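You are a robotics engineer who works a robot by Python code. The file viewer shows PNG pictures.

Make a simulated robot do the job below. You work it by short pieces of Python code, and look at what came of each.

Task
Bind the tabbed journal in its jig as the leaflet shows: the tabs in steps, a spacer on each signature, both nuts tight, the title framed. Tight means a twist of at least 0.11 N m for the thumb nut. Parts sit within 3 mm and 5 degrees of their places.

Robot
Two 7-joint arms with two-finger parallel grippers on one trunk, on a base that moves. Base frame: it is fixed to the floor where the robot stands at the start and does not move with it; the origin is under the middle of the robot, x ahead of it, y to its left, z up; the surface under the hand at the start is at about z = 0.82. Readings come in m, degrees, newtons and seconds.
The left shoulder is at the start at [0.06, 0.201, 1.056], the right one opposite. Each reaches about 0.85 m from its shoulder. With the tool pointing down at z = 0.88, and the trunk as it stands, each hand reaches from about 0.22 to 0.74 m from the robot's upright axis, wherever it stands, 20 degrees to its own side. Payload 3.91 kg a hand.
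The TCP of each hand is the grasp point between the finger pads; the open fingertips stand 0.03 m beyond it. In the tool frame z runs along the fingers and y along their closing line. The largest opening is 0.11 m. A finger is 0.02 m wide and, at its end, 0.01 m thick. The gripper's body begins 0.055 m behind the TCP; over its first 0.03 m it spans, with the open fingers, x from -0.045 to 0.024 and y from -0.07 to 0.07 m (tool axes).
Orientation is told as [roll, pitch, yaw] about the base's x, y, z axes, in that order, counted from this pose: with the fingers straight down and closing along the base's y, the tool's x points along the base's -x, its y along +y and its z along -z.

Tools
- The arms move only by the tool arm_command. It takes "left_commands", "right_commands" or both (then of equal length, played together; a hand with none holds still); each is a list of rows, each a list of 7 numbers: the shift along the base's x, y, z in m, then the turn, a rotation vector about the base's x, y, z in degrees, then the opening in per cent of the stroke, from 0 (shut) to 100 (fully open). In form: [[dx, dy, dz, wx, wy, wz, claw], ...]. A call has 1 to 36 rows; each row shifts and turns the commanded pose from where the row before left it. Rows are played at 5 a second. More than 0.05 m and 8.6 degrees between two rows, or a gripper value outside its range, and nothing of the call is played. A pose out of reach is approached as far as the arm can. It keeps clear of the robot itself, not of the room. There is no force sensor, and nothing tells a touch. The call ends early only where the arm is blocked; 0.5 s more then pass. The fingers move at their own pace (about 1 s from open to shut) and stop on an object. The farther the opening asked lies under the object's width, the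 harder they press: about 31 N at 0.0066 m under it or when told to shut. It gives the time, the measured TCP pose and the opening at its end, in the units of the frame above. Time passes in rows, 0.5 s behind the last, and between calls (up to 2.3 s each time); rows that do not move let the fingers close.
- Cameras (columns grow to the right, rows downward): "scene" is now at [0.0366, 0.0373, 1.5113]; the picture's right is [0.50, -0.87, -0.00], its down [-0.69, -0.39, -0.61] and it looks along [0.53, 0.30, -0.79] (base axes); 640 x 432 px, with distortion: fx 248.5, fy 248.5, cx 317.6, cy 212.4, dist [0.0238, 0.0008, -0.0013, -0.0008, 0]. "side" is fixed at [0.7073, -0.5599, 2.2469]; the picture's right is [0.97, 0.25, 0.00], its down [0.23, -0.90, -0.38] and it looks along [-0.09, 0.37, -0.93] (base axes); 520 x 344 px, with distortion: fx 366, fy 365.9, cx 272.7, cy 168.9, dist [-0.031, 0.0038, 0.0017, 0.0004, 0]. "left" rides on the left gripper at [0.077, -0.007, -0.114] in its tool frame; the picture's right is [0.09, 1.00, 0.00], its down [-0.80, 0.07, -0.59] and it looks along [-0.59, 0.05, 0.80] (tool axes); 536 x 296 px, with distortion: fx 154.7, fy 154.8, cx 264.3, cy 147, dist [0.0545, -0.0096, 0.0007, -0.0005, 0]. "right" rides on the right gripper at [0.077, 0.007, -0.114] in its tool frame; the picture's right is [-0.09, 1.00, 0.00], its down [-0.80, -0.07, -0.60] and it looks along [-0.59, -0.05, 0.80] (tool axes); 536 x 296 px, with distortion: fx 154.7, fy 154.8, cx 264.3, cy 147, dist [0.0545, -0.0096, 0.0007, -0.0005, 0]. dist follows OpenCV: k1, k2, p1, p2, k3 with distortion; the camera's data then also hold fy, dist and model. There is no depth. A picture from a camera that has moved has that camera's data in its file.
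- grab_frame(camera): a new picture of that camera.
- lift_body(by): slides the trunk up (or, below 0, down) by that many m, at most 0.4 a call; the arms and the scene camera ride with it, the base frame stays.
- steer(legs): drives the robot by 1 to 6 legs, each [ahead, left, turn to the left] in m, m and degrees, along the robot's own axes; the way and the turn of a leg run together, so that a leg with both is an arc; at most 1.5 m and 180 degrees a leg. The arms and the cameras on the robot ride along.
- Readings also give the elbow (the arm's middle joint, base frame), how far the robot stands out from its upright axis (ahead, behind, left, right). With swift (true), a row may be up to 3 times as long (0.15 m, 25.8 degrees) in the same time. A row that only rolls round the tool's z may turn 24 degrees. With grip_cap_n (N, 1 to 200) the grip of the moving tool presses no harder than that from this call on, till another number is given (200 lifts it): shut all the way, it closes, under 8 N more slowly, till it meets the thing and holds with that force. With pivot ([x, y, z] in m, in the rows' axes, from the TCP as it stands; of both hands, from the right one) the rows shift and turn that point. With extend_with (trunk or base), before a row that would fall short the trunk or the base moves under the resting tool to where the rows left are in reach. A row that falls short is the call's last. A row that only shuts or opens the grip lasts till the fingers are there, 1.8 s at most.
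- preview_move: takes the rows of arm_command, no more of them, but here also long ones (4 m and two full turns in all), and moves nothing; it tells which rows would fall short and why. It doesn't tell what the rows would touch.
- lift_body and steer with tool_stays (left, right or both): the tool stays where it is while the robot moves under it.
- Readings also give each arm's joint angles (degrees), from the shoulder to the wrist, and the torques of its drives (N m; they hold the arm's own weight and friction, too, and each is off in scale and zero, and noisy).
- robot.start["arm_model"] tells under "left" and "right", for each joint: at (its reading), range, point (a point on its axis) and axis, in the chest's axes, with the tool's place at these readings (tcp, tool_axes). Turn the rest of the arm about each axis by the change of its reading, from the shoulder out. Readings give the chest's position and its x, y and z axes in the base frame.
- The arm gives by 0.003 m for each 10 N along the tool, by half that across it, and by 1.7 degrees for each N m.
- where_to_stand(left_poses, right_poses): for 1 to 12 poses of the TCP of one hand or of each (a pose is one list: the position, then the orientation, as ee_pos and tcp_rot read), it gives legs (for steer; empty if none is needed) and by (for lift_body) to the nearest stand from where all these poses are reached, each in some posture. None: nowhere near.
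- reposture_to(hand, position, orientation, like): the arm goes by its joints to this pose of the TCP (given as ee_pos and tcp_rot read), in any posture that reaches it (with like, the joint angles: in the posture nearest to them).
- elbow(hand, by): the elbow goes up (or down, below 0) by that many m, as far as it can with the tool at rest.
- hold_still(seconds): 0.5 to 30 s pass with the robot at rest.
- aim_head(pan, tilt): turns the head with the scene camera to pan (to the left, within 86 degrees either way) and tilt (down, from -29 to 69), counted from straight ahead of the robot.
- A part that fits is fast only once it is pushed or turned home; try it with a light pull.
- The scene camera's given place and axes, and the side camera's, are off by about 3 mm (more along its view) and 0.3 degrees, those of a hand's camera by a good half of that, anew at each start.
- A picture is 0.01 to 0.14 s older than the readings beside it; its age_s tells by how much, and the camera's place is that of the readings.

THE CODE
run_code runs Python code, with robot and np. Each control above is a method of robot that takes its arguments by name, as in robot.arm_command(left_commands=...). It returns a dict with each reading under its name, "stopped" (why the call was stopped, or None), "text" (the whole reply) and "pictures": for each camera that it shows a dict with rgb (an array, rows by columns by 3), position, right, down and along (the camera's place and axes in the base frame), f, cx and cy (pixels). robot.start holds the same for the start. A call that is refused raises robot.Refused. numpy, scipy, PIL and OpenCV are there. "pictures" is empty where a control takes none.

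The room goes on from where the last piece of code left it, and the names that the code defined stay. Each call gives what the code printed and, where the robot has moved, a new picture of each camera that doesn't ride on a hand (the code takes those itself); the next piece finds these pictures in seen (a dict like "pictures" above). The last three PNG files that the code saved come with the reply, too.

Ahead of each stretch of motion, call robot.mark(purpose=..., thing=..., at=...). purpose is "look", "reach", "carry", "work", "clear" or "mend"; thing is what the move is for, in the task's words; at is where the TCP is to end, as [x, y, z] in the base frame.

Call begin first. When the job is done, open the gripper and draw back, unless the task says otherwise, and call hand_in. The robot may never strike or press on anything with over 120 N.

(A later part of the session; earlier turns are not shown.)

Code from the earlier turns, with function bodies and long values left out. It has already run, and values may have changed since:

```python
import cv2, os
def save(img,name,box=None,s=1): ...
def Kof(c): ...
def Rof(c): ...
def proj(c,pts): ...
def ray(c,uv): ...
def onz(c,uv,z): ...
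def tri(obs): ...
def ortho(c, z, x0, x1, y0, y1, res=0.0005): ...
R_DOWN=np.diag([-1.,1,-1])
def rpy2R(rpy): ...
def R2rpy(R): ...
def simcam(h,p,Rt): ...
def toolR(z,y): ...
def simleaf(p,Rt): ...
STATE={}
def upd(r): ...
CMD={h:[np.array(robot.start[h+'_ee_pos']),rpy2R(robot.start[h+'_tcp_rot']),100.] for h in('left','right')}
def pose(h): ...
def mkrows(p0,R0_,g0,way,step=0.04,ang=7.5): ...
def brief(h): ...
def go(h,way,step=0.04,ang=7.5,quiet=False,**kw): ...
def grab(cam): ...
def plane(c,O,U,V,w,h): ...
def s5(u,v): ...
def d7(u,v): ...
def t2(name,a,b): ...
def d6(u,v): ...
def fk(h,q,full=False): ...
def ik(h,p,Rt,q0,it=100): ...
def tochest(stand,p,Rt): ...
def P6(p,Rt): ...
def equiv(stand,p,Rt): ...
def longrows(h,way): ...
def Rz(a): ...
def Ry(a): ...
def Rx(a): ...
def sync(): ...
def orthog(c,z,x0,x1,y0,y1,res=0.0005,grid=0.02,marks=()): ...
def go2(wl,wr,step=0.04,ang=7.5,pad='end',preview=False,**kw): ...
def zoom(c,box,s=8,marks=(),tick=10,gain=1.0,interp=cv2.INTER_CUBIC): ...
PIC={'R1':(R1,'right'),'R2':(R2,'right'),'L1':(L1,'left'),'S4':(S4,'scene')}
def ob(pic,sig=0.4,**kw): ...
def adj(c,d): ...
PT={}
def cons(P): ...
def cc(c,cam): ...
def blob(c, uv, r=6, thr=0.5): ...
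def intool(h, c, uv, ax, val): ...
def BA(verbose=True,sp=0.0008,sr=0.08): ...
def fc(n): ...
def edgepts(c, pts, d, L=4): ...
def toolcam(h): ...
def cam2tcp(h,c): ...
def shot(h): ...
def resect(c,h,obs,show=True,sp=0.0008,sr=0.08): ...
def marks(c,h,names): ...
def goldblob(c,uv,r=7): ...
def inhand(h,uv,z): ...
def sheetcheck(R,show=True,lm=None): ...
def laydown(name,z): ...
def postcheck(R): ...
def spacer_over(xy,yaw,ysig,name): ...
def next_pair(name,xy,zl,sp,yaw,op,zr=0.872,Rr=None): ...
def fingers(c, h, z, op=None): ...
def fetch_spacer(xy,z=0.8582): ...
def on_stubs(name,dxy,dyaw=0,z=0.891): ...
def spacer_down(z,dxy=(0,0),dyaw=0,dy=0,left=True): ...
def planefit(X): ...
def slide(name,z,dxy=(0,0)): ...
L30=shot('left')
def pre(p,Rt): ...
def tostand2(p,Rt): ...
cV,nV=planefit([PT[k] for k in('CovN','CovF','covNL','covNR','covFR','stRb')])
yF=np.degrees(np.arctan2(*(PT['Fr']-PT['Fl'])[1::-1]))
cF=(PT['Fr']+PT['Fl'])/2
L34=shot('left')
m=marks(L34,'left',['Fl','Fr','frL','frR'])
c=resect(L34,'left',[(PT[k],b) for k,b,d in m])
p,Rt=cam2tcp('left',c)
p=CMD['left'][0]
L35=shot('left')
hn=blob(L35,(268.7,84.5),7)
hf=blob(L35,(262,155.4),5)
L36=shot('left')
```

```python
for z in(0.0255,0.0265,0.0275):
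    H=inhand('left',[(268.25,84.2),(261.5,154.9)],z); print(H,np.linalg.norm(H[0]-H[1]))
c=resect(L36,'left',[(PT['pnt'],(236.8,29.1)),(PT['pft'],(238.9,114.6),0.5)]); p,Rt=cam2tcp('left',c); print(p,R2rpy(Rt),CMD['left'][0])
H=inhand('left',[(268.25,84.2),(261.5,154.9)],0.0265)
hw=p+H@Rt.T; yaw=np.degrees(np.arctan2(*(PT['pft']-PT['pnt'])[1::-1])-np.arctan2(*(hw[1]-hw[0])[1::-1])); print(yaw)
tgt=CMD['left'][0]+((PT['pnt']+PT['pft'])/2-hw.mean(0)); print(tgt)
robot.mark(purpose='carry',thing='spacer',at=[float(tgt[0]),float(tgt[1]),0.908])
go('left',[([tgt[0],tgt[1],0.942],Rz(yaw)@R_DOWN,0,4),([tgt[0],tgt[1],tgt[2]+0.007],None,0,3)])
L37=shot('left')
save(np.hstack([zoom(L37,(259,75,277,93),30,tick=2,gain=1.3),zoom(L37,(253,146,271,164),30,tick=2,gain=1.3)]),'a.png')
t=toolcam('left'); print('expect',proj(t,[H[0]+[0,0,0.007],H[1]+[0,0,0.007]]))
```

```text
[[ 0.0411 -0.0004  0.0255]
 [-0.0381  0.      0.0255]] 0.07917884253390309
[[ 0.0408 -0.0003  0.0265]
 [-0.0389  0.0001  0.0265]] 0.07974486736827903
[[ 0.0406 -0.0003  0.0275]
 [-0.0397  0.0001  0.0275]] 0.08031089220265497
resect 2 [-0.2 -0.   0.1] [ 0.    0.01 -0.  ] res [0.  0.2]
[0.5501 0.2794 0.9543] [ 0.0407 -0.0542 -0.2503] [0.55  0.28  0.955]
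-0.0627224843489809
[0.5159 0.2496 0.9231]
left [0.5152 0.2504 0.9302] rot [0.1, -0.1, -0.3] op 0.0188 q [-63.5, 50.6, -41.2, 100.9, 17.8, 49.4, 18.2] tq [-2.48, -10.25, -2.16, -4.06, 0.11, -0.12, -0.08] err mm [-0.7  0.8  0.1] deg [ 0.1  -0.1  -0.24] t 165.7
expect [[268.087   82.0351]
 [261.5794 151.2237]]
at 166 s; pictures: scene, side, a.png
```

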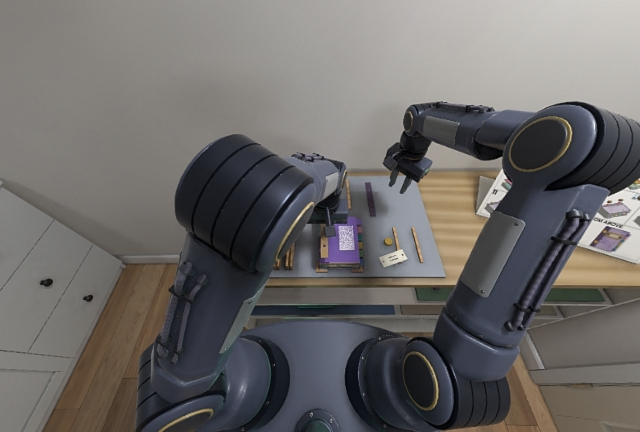

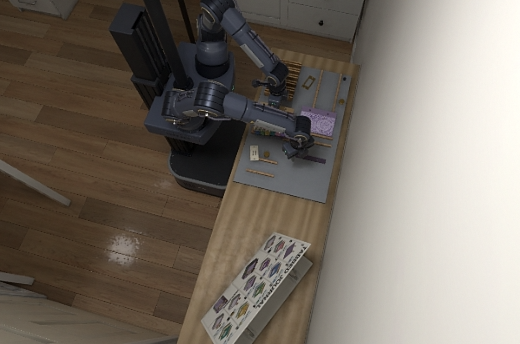

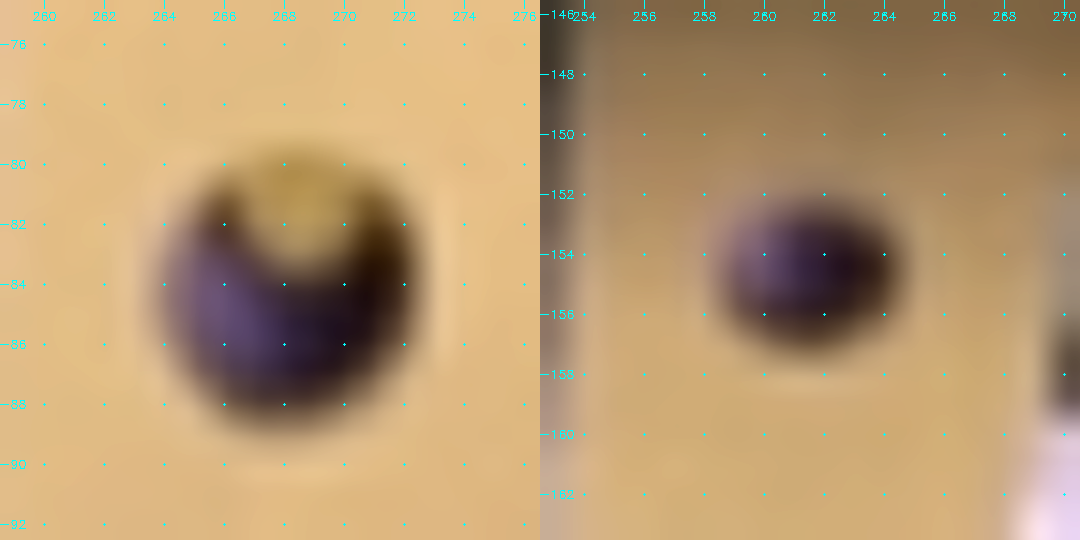

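```python
p=CMD['left'][0]+[-0.0005,0.0003,0]
go('left',[([p[0],p[1],0.9228],None,0,3)])
L38=shot('left')
save(np.hstack([zoom(L38,(259,75,277,93),30,tick=2,gain=1.2),zoom(L38,(253,146,271,164),30,tick=2,gain=1.3)]),'a.png')
```

```text
left [0.5165 0.25   0.9226] rot [0.1, -0.2, -0.3] op 0.0188 q [-63.6, 51.7, -41.7, 101.4, 19.3, 48.3, 17.0] tq [-2.32, -9.92, -2.17, -4.52, 0.09, -0.07, -0.1] err mm [ 1.1  0.1 -0.2] deg [ 0.1  -0.2  -0.24] t 166.7
at 167 s; pictures: scene, side, a.png
```

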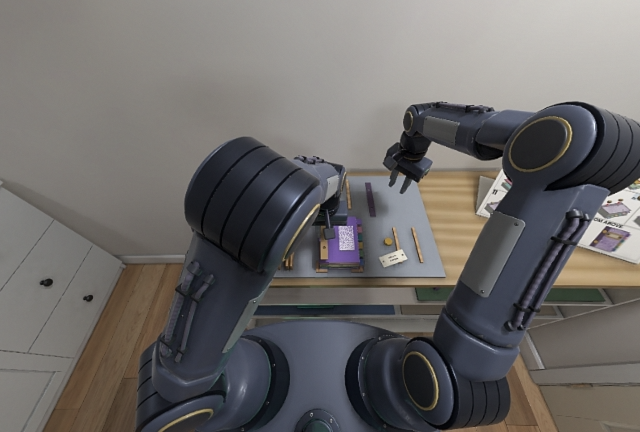

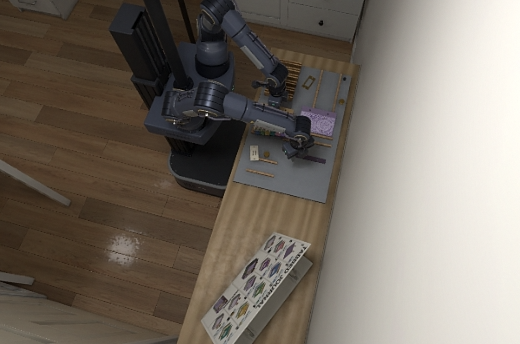

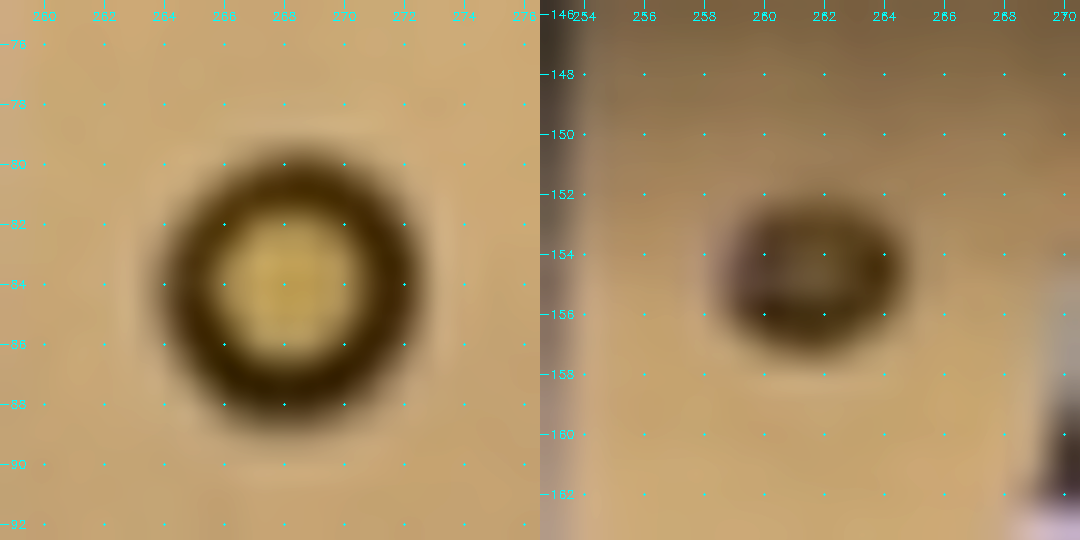

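```python
p=CMD['left'][0]
go('left',[([p[0],p[1],0.9085],None,0,4)])
L39=shot('left')
save(zoom(L39,(215,10,315,170),6,gain=1.2),'a.png')
```

```text
left [0.5162 0.2509 0.9066] rot [0.1, -0.1, -0.3] op 0.0188 q [-62.5, 53.2, -40.5, 101.9, 20.0, 46.1, 16.5] tq [-2.91, -10.36, -2.39, -4.42, 0.05, -0.09, -0.05] err mm [ 0.8  1.  -1.9] deg [ 0.1  -0.1  -0.24] t 167.9
at 168 s; pictures: scene, side, a.png
```

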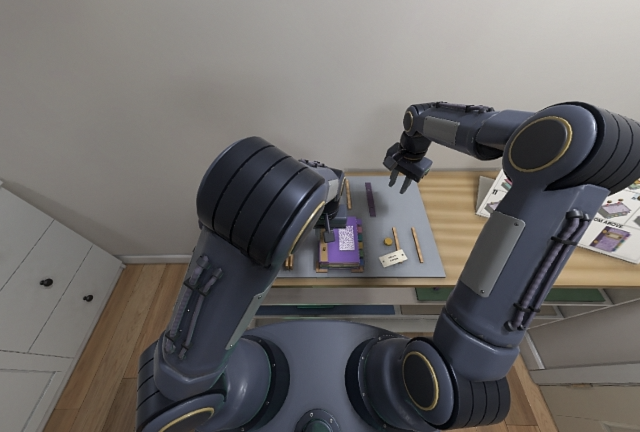

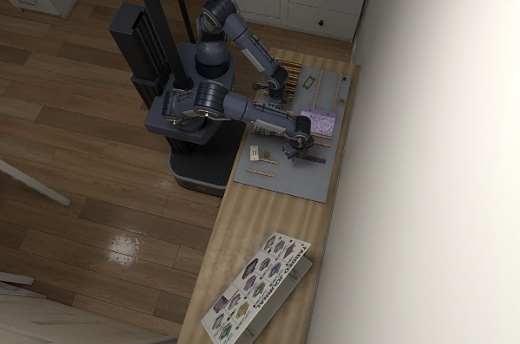

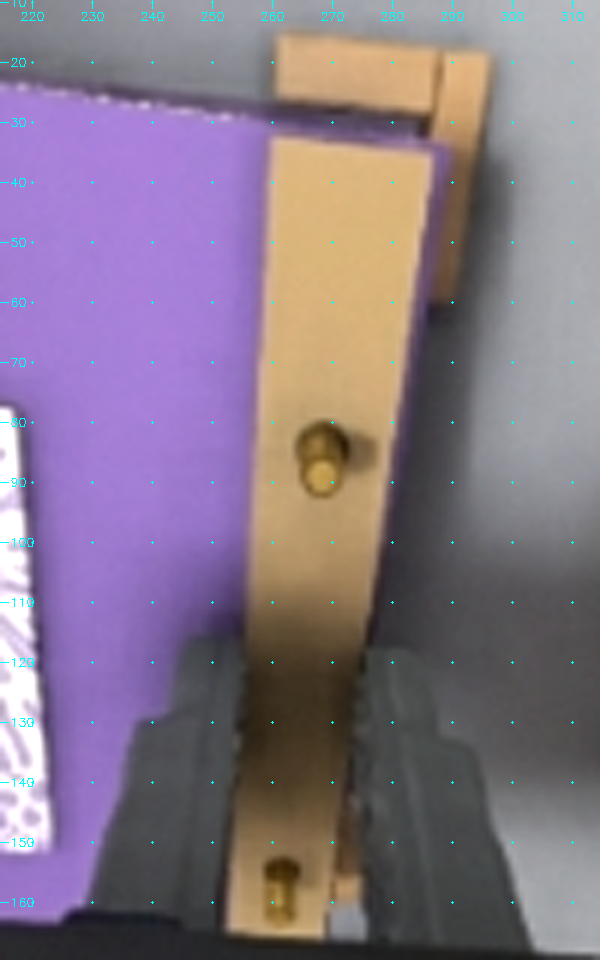

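```python
robot.mark(purpose='clear',thing='spacer',at=[0.516,0.25,0.94])
go('left',[(None,None,26)])
robot.mark(purpose='reach',thing='thumb nut',at=[0.780,0.3894,0.8635])
p=CMD['left'][0]
way=[([p[0],p[1],0.94],None,26),([0.58,0.29,0.955],R_DOWN,32),([0.755,0.385,0.915],None,36),([0.778,0.3894,0.886],None,36,3)]
print(robot.preview_move(left_commands=mkrows(*CMD['left'],way+[([0.780,0.3894,0.8635],None,36)])[0])['text'])
go('left',way)
L40=shot('left')
save(zoom(L40,(200,60,330,170),9,gain=1.3,marks=proj(cc(L40,'left'),[PT['nutL']])),'a.png')
save(L40,'b.png',s=2.5)
```

```text
left [0.5161 0.2508 0.9071] rot [0.2, -0.1, -0.3] op 0.0288 q [-62.5, 53.2, -40.6, 101.8, 20.0, 46.2, 16.5] tq [-2.64, -10.58, -2.47, -4.1, 0.05, -0.1, -0.08] err mm [ 0.7  0.9 -1.4] deg [ 0.2  -0.1  -0.24] t 168.9
every row is in reach
left [0.7779 0.3896 0.8845] rot [0.2, -0.2, 0.0] op 0.0398 q [-20.2, 73.8, -38.0, 40.9, 17.0, 72.6, 1.6] tq [-5.53, -17.7, -2.02, -5.2, 0.03, -0.16, -0.08] err mm [-0.1  0.2 -1.5] deg [ 0.2 -0.2  0. ] t 171.9
at 172 s; pictures: scene, side, a.png, b.png
```

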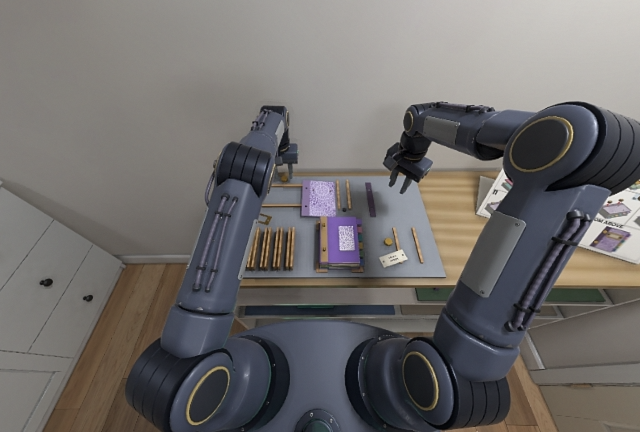

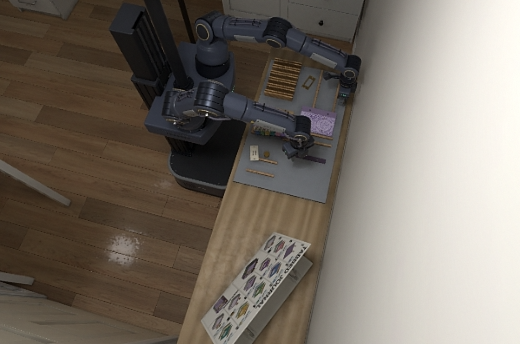

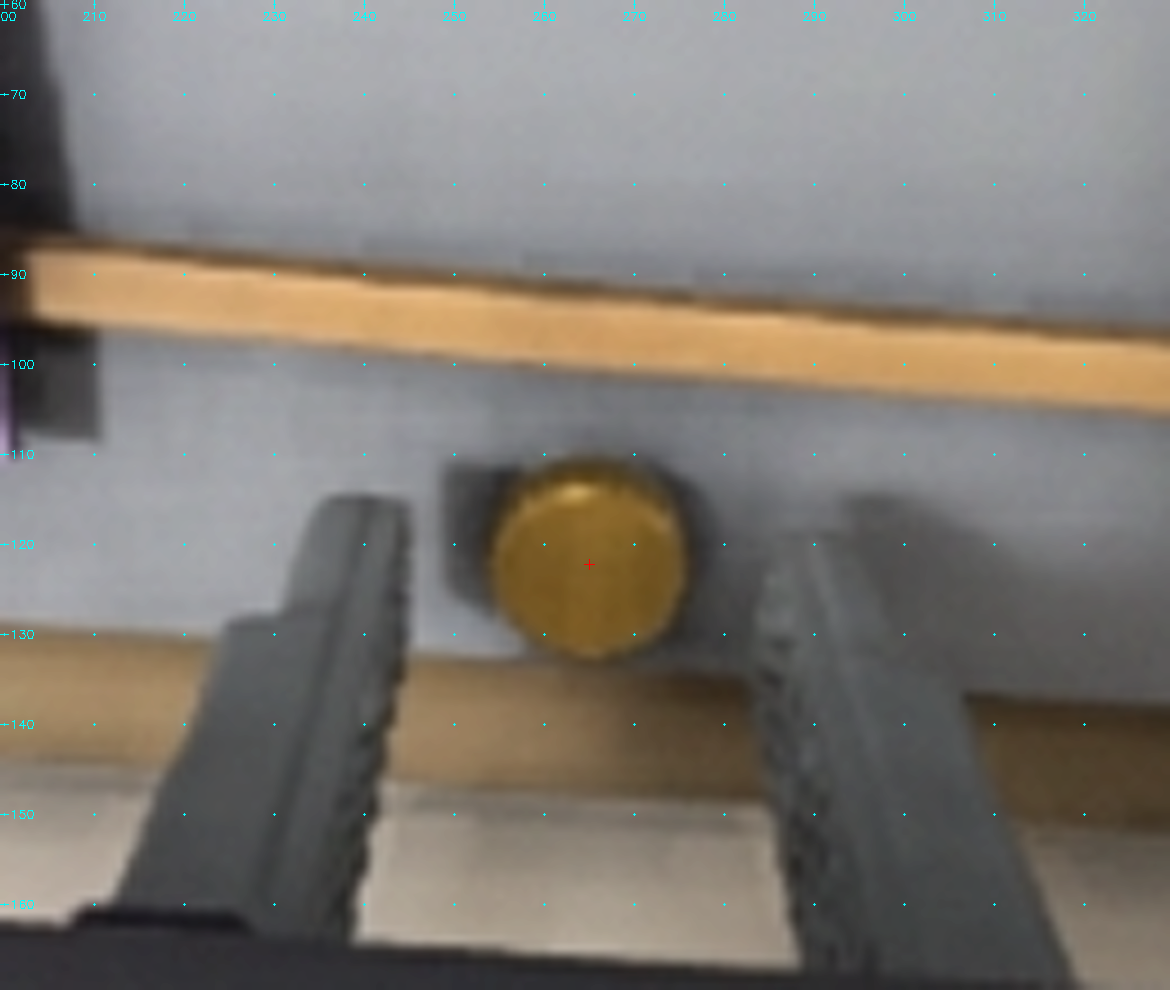

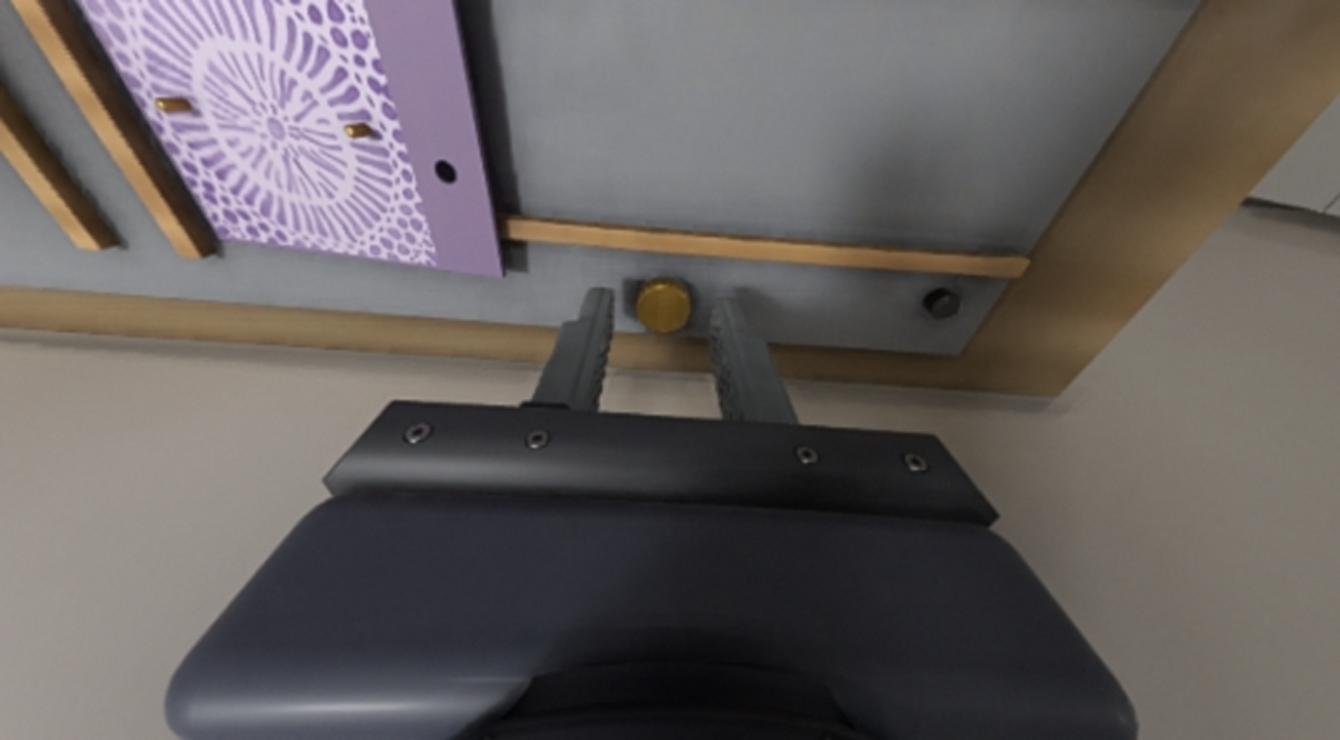

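```python
save(zoom(L40,(50,20,210,120),9,gain=1.1),'a.png')
save(np.hstack([zoom(L40,(245,105,285,140),16,gain=1.3,tick=5),zoom(L30,(272,75,300,100),22,gain=1.2,tick=5)]),'b.png')
```

```text
Traceback (most recent call last):
  File "code84", line 3, in <module>
    save(np.hstack([zoom(L40,(245,105,285,140),16,gain=1.3,tick=5),zoom(L30,(272,75,300,100),22,gain=1.2,tick=5)]),'b.png')
         ~~~~~~~~~^^^^^^^^^^^^^^^^^^^^^^^^^^^^^^^^^^^^^^^^^^^^^^^^^^^^^^^^^^^^^^^^^^^^^^^^^^^^^^^^^^^^^^^^^^^^^^^^
ValueError: all the input array dimensions except for the concatenation axis must match exactly, but along dimension 0, the array at index 0 has size 560 and the array at index 1 has size 550
at 172 s; pictures: a.png
```

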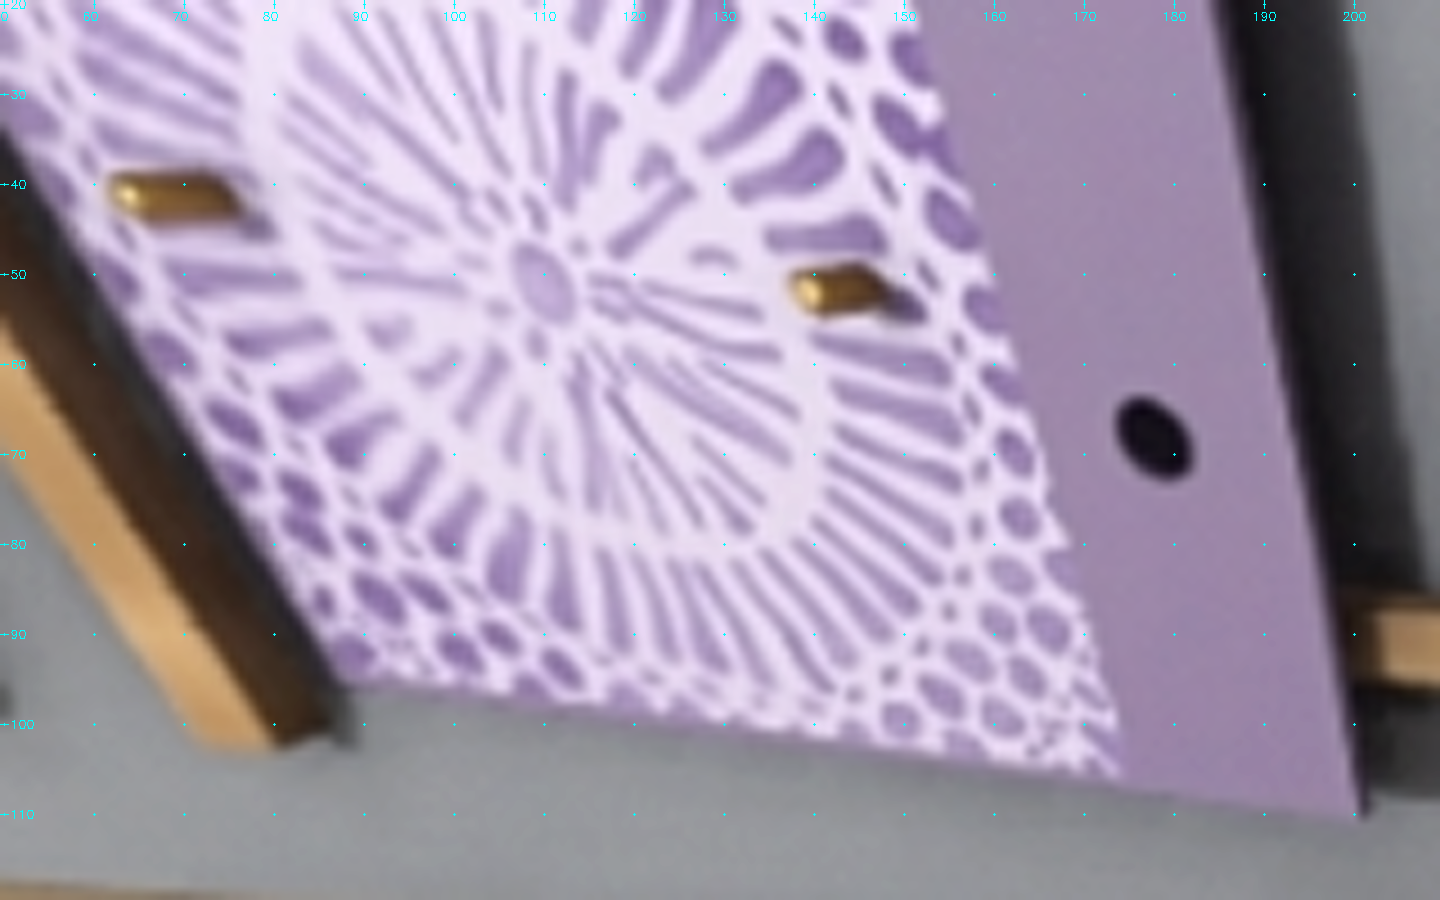

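```python
PIC['L40']=(L40,'left')
ob('L40',0.4,stRb=(73.6,41.4),stRt=(62.3,41.2),stRm=(68,41.4),stLm=(142.3,51.7),CovF=(177.8,68.4),covFL=(200.6,110.3),covFR=(87.5,95),nutL=(265,122.9),capL=(378.3,122.2))
BA(False)
for k in('stRb','stRt','stRm','stLm','CovF','CovN','covFL','covFR','covNL','covNR','nutL','capL','nutR'): print(k,PT[k])
cV,nV=planefit([PT[k] for k in('CovN','CovF','covNL','covNR','covFR','covFL','stRb')]); print(cV,nV)
c=fc('L40'); p,Rt=cam2tcp('left',c); print(p,(PT['nutL']-p)@Rt)
print('nut rim',onz(c,[(254.2,122.5),(275.8,123),(265,132.8),(265,113.3)],PT['nutL'][2]))
print('bottom front',onz(c,[(265,110.2)],0.8295))
print(onz(c,[(145.4,51.3)],0.841),onz(c,[(138,52)],0.849))
```

```text
stRb [0.7254 0.2237 0.8353]
stRt [0.725  0.2225 0.843 ]
stRm [0.7252 0.2231 0.8392]
stLm [0.725  0.2828 0.8455]
CovF [0.735  0.3071 0.8434]
CovN [0.6549 0.3067 0.8433]
covFL [0.7728 0.3207 0.8446]
covFR [0.7712 0.2081 0.8344]
covNL [0.6179 0.3212 0.843 ]
covNR [0.6178 0.2061 0.8329]
nutL [0.7837 0.3895 0.8415]
capL [0.7733 0.5174 0.8388]
nutR [0.5221 0.0523 0.8444]
[0.6993 0.2705 0.8396] [-0.0083 -0.0921  0.9957]
[0.7777 0.3882 0.8851] [-0.0059  0.0011  0.0435]
nut rim [[0.7836 0.3772 0.8415]
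 [0.7822 0.4017 0.8415]
 [0.7962 0.3906 0.8415]
 [0.7714 0.3884 0.8415]]
bottom front [[0.7731 0.3886 0.8295]]
[[0.7252 0.2825 0.841 ]] [[0.7251 0.2816 0.849 ]]
at 172 s; pictures: none, as the robot has not moved
```

```python
def ring(cx,cy,z,r,n=24): return [[cx+r*np.cos(a),cy+r*np.sin(a),z] for a in np.linspace(0,2*np.pi,n,endpoint=False)]
def ov(c,ctr,zs,r,half=20,s=12):
    uv=proj(c,[ctr[0],ctr[1],np.mean(zs)])[0]; box=(int(uv[0]-half),int(uv[1]-half),int(uv[0]-half)+2*half,int(uv[1]-half)+2*half)
    a=zoom(c,box,s,gain=1.3,tick=10)
    for z,col in zip(zs,((0,255,0),(255,0,0),(0,0,255))):
        for q in proj(c,ring(ctr[0],ctr[1],z,r)): cv2.circle(a,(int(round((q[0]-box[0]+.5)*s)),int(round((q[1]-box[1]+.5)*s))),1,col,-1)
    return a
nR=PT['nutR']
a=np.hstack([ov(fc('R40'),nR,(0.8440,0.8295),0.012),ov(fc('R41'),nR,(0.844,0.8295),0.012),ov(fc('L1'),nR,(0.844,0.8295),0.012)])
nl=onz(fc('L40'),(265,122.9),0.844)[0]; print(nl)
b=np.hstack([ov(fc('L40'),nl,(0.844,0.8295),0.012),ov(cc(L30,'left'),nl,(0.844,0.8295),0.012),ov(fc('L33'),nl,(0.844,0.8295),0.012)])
save(np.vstack([a,b]),'a.png')
```

```text
[0.7818 0.3893 0.844 ]
at 172 s; pictures: a.png
```

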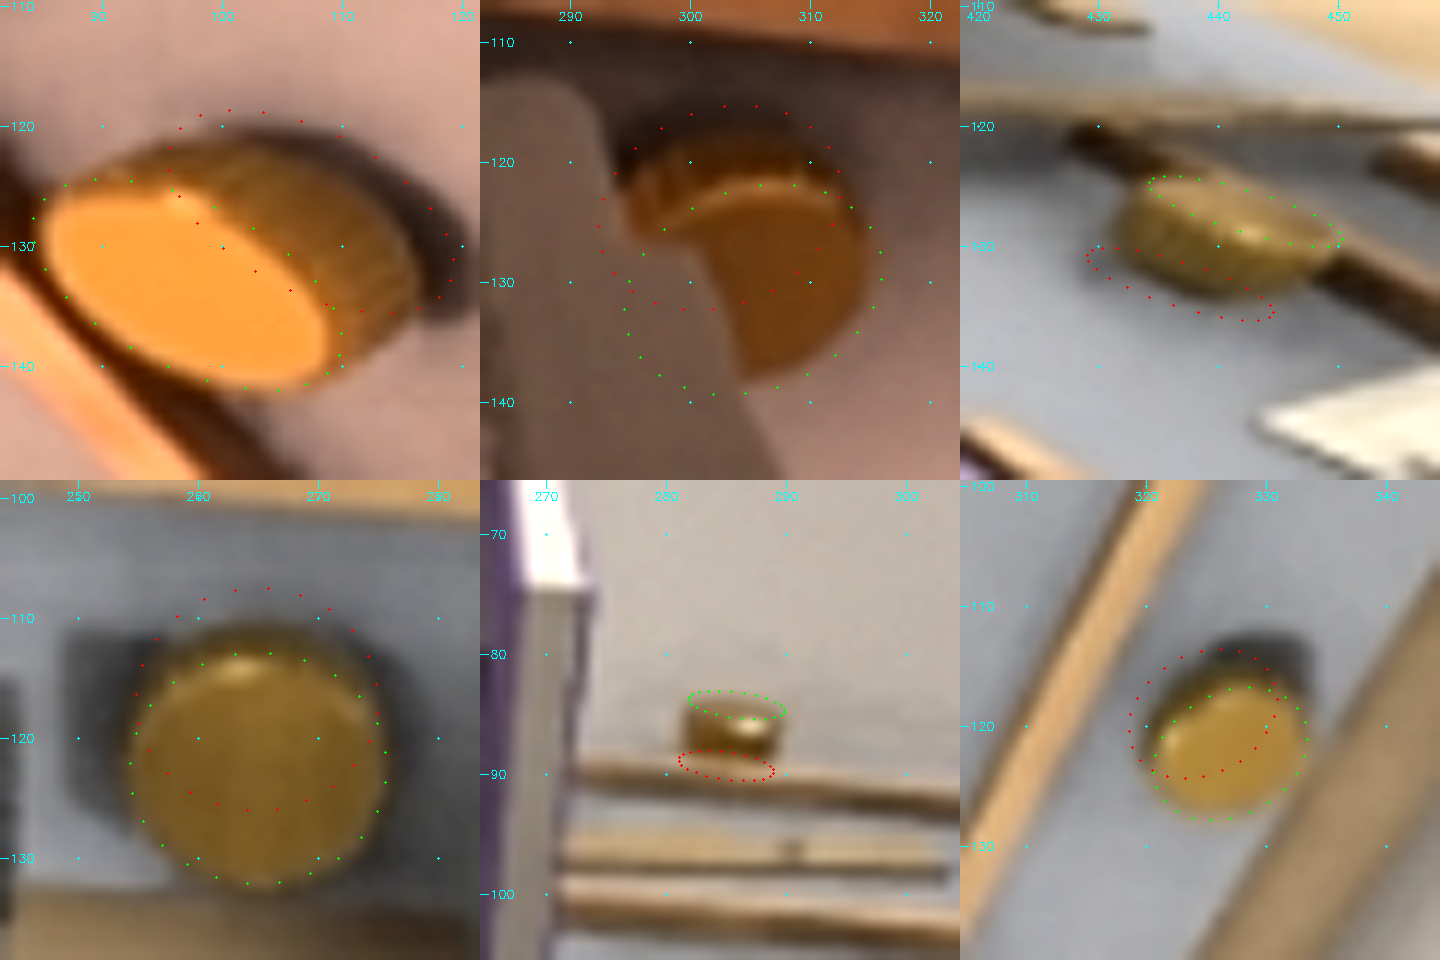

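```python
print(onz(fc('L40'),[(265,146.7)],0.822))
p=CMD['left'][0]+[0.0042,0.0010,0]
go('left',[([p[0],p[1],0.874],None,36,2),([p[0],p[1],0.864],None,36,2),(None,None,0)])
L41=shot('left')
assert 0.02<STATE['left_opening']<0.026
robot.mark(purpose='carry',thing='thumb nut',at=[0.62,0.46,0.97])
go('left',[([p[0]-0.004,p[1],0.89],None,0,2),([0.62,0.47,0.97],None,0)])
L42=shot('left')
save(np.hstack([zoom(L41,(235,95,295,155),12,gain=1.3,tick=5),zoom(L42,(235,95,295,155),12,gain=1.3,tick=5)]),'a.png')
```

```text
[[0.8312 0.3939 0.822 ]]
left [0.7831 0.3895 0.8631] rot [0.2, -0.2, 0.0] op 0.0232 q [-18.5, 76.5, -37.4, 38.6, 17.0, 71.7, 1.8] tq [-5.16, -17.68, -1.88, -5.27, 0.01, -0.05, -0.09] err mm [ 0.9 -0.9 -0.9] deg [ 0.2 -0.2  0. ] t 173.8
left [0.6199 0.4712 0.9679] rot [0.2, -0.2, -0.1] op 0.0232 q [-35.9, 41.8, -47.2, 89.9, 10.8, 58.0, -8.2] tq [-3.41, -9.81, -1.72, -5.34, -0.04, -0.04, -0.04] err mm [-0.1  1.2 -2.1] deg [ 0.2 -0.2 -0.1] t 175.7
at 176 s; pictures: scene, side, a.png
```

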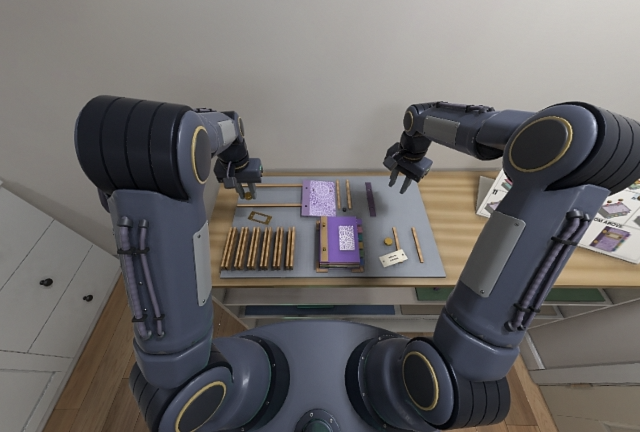

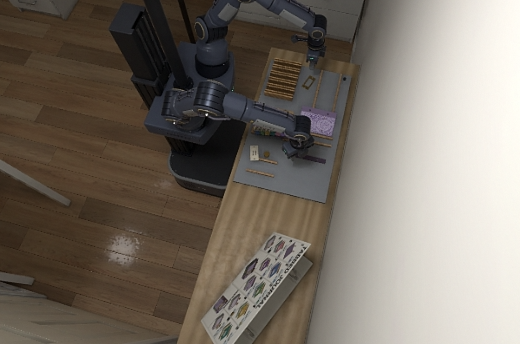

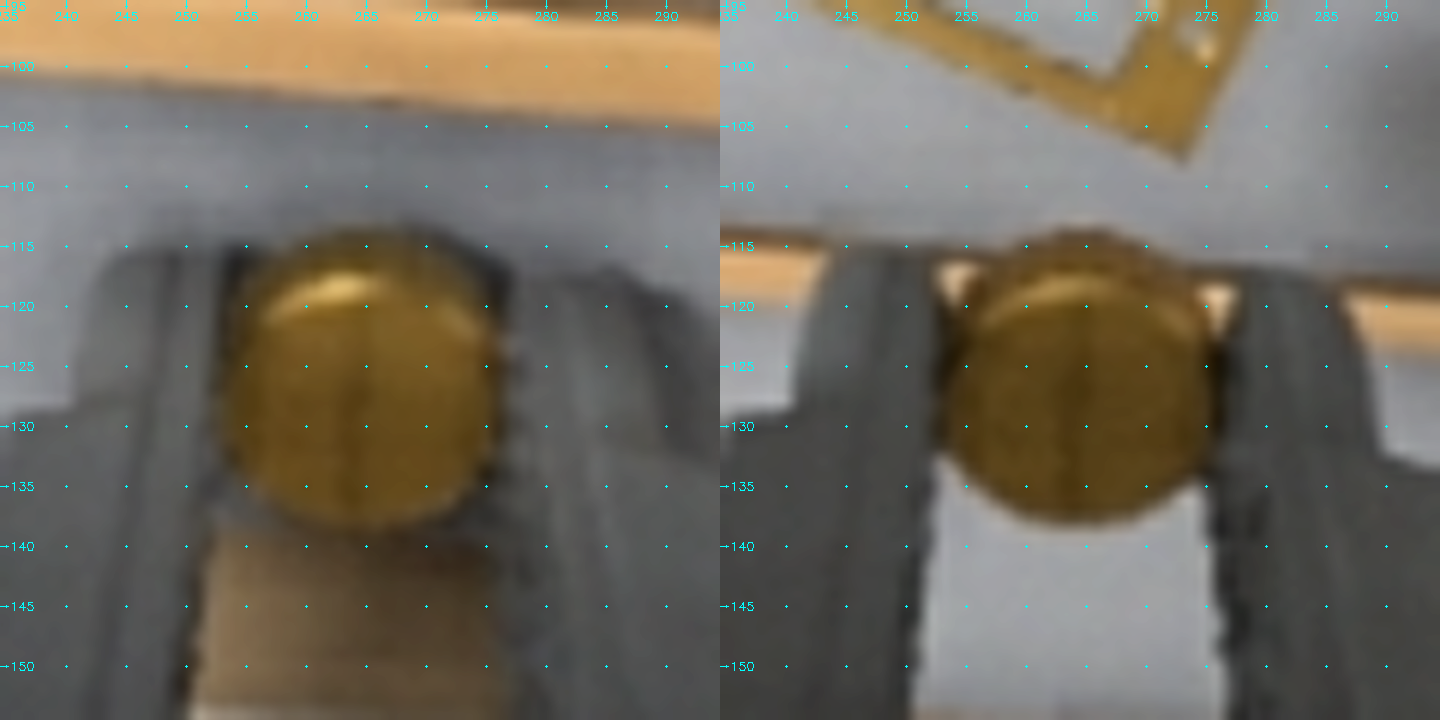

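```python
RV=Rx(5.6)@R_DOWN; nV=-RV[:,2]
mV=np.array([0.7252,0.2532,0.8382]); gV=mV+nV*0.0305
robot.mark(purpose='reach',thing='front cover',at=gV.tolist())
way=[([0.715,0.235,0.925],RV,68,7),(gV+nV*0.022,None,68,3)]
print(robot.preview_move(right_commands=mkrows(*CMD['right'],way+[(gV,None,68)])[0])['text'])
go('right',way)
R53=shot('right')
m=marks(R53,'right',['CovN','CovF']); print(m)
save(zoom(R53,(170,0,370,170),7,gain=1.2,marks=proj(cc(R53,'right'),[PT[k] for k in('stRb','stRt','stLm','CovN','CovF')])),'a.png')
```

```text
every row is in reach
right [0.7257 0.2461 0.8902] rot [5.3, 0.0, -0.1] op 0.0746 q [-13.2, 65.3, 7.9, 55.6, -23.5, 65.5, 27.7] tq [-6.94, -19.54, 2.64, -5.35, 0.12, -0.05, 0.0] err mm [ 0.5 -2.  -0.2] deg [-0.3  0.  -0.1] t 178.8
[('CovN', array([321.4645,  30.3134]), np.float64(8.460753904128246)), ('CovF', array([313.1464, 117.0293]), np.float64(9.977988717435164))]
at 179 s; pictures: scene, side, a.png
```

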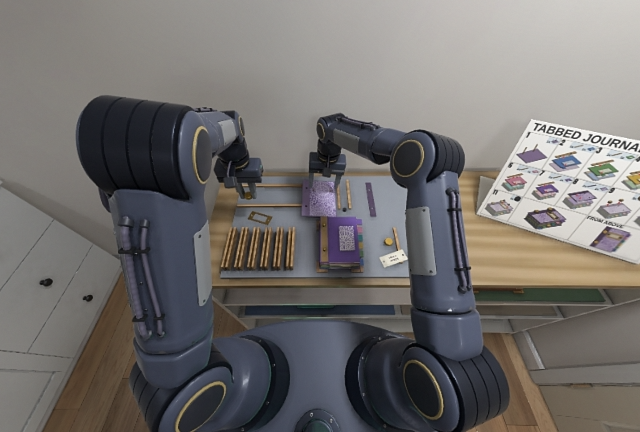

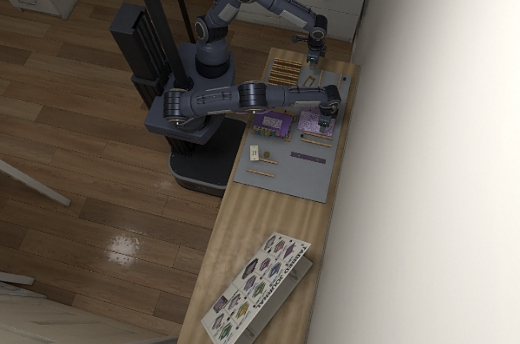

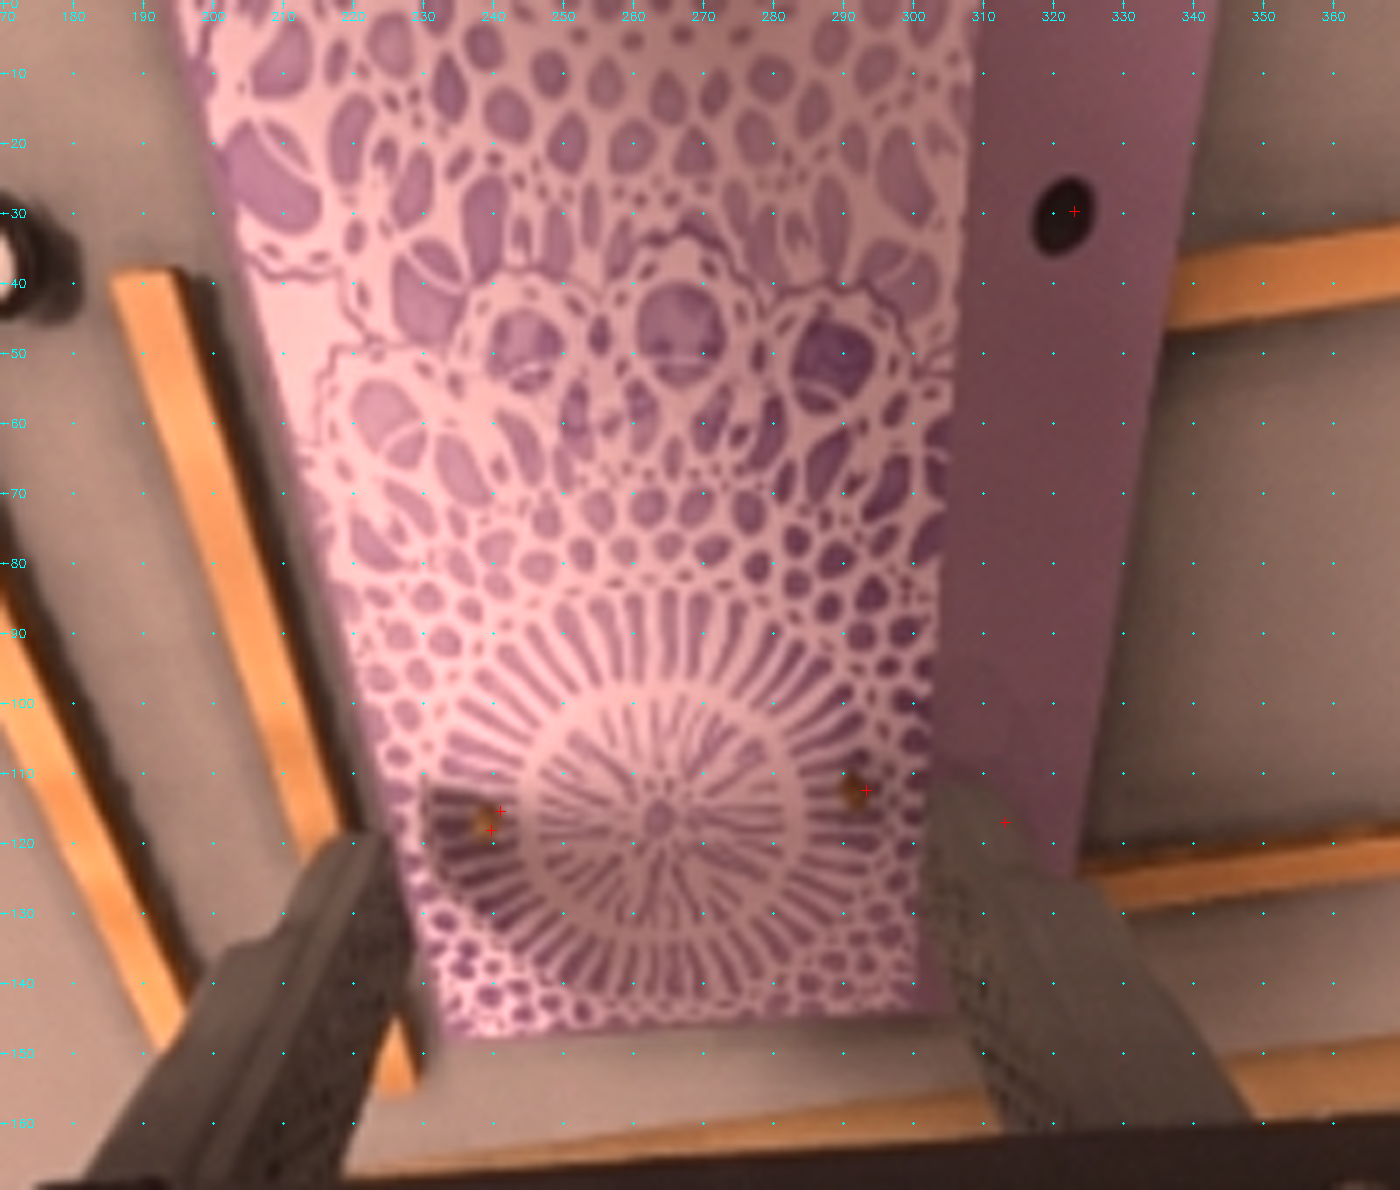

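```python
PIC['R53']=(R53,'right')
ob('R53',0.35,CovN=blob(R53,(321.5,30.3),8)[0],stRm=(238.7,117.3),stLm=(291.7,112.8),covFR=(232.8,148.5))
BA(False)
c=fc('R53'); p,Rt=cam2tcp('right',c); print(p,R2rpy(Rt))
T={k:(PT[k]-p)@Rt for k in('stRm','stLm','stRb','CovN','CovF','covNL','covNR','covFL','covFR')}
for k,v in T.items(): print(k,v)
mid=(T['stRm']+T['stLm'])/2
zs=np.mean([T[k][2] for k in('CovN','CovF','stRb','covFR','covFL')]); print(mid,zs)
d=Rt@[mid[0]-0.002,mid[1],zs-0.0305]; print(d)
g=CMD['right'][0]+d
go('right',[(g,None,68,4)])
R54=shot('right')
save(zoom(R54,(170,0,370,170),7,gain=1.2),'a.png')
```

```text
[0.7246 0.2474 0.8897] [5.3556 0.0853 0.0088]
stRm [-0.0006 -0.0292  0.0478]
stLm [-0.0003  0.031   0.0471]
stRb [-0.0007 -0.0291  0.0517]
CovN [0.0696 0.0547 0.0518]
CovF [-0.0104  0.0548  0.0515]
covNL [0.1066 0.0691 0.0536]
covNR [ 0.1068 -0.0465  0.0528]
covFL [-0.0481  0.0687  0.0513]
covFR [-0.0465 -0.0449  0.0511]
[-0.0004  0.0009  0.0474] 0.05148296907303829
[ 0.0024  0.0028 -0.0208]
right [0.7263 0.2492 0.871 ] rot [5.3, 0.0, -0.1] op 0.0746 q [-12.9, 67.5, 7.5, 55.0, -23.7, 63.8, 27.6] tq [-7.18, -18.95, 2.31, -5.51, 0.08, -0.1, 0.05] err mm [-1.3 -1.7  1.4] deg [-0.3  0.  -0.1] t 180.0
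at 180 s; pictures: scene, side, a.png
```

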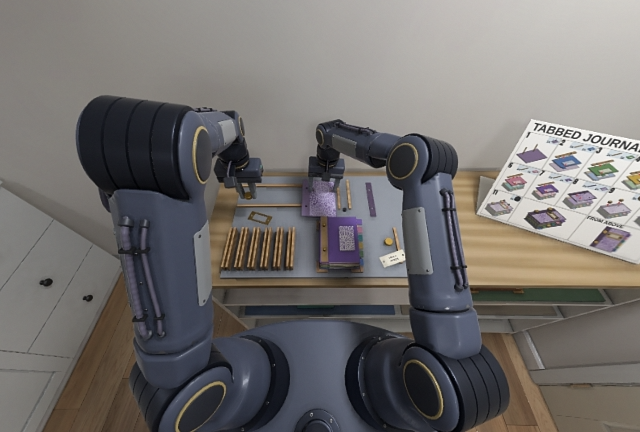

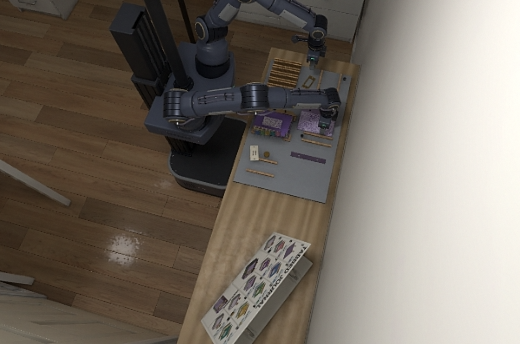

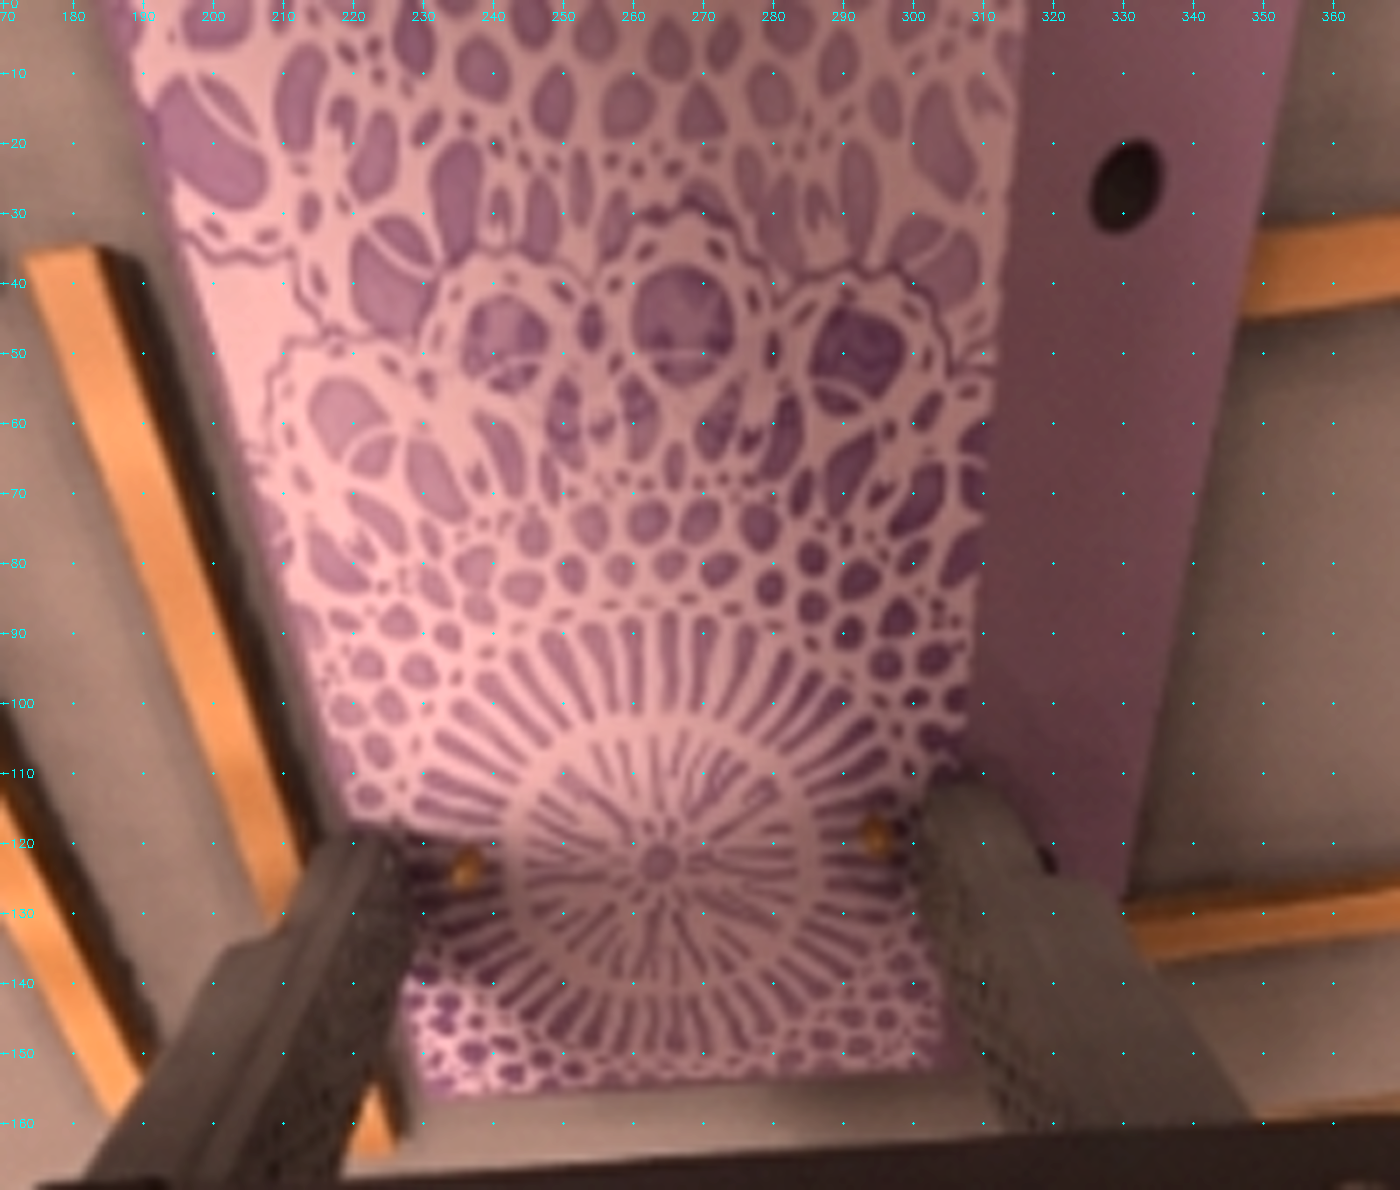

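```python
obs=[(PT['CovN'],blob(R54,(330.5,26.2),9)[0]),(PT['stRm'],(236.4,123.7)),(PT['stLm'],(294.7,118.8)),(PT['covFR'],(229.8,157),0.6)]
c=resect(R54,'right',obs); p,Rt=cam2tcp('right',c)
T={k:(PT[k]-p)@Rt for k in('stRm','stLm','stRb','CovN','CovF')}; print(T)
dz=np.clip(np.mean([T[k][2] for k in('CovN','CovF','stRb')])-0.0301,0,0.002); dy=(T['stRm'][1]+T['stLm'][1])/2; print(dz,dy)
g=CMD['right'][0]+Rt@[0,dy,dz]
go('right',[(g,None,68,1),(None,None,0)])
R55=shot('right')
assert 0.058<STATE['right_opening']<0.067
robot.mark(purpose='carry',thing='front cover',at=[0.546,0.195,0.93])
go('right',[(g+[0,-0.001,0.02],None,0,4)])
R56=shot('right')
print(blob(R55,(330.5,26.2),9),blob(R56,(330.5,26.2),9))
save(np.hstack([zoom(R55,(205,0,355,170),5,gain=1.2),zoom(R56,(205,0,355,170),5,gain=1.2)]),'a.png')
```

```text
resect 4 [-0.4  0.2  0.3] [0.01 0.   0.01] res [0.1 0.3 0.2 1.5]
{'stRm': array([ 0.0018, -0.0288,  0.0281]), 'stLm': array([0.0021, 0.0314, 0.0274]), 'stRb': array([ 0.0017, -0.0286,  0.0321]), 'CovN': array([0.0719, 0.0552, 0.032 ]), 'CovF': array([-0.008 ,  0.0553,  0.0317])}
0.0018498203430523212 0.0013169833607299397
right [0.7277 0.2517 0.868 ] rot [5.2, 0.1, -0.1] op 0.0624 q [-13.1, 68.0, 7.4, 54.5, -23.6, 63.9, 27.7] tq [-7.04, -19.37, 2.46, -5.58, 0.13, -0.01, 0.01] err mm [ 0.1 -0.7  0.1] deg [-0.4  0.1 -0.1] t 181.3
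right [0.7278 0.2504 0.8886] rot [5.3, 0.1, -0.1] op 0.0624 q [-13.5, 66.3, 7.6, 54.1, -23.2, 66.0, 27.5] tq [-7.27, -18.74, 2.65, -5.89, 0.18, 0.07, 0.02] err mm [ 0.2 -1.   0.7] deg [-0.3  0.1 -0.1] t 182.6
(array([329.2732,  27.1807]), np.float64(11.828561994610409)) (array([329.2782,  27.2304]), np.float64(11.879283769437189))
at 183 s; pictures: scene, side, a.png
```

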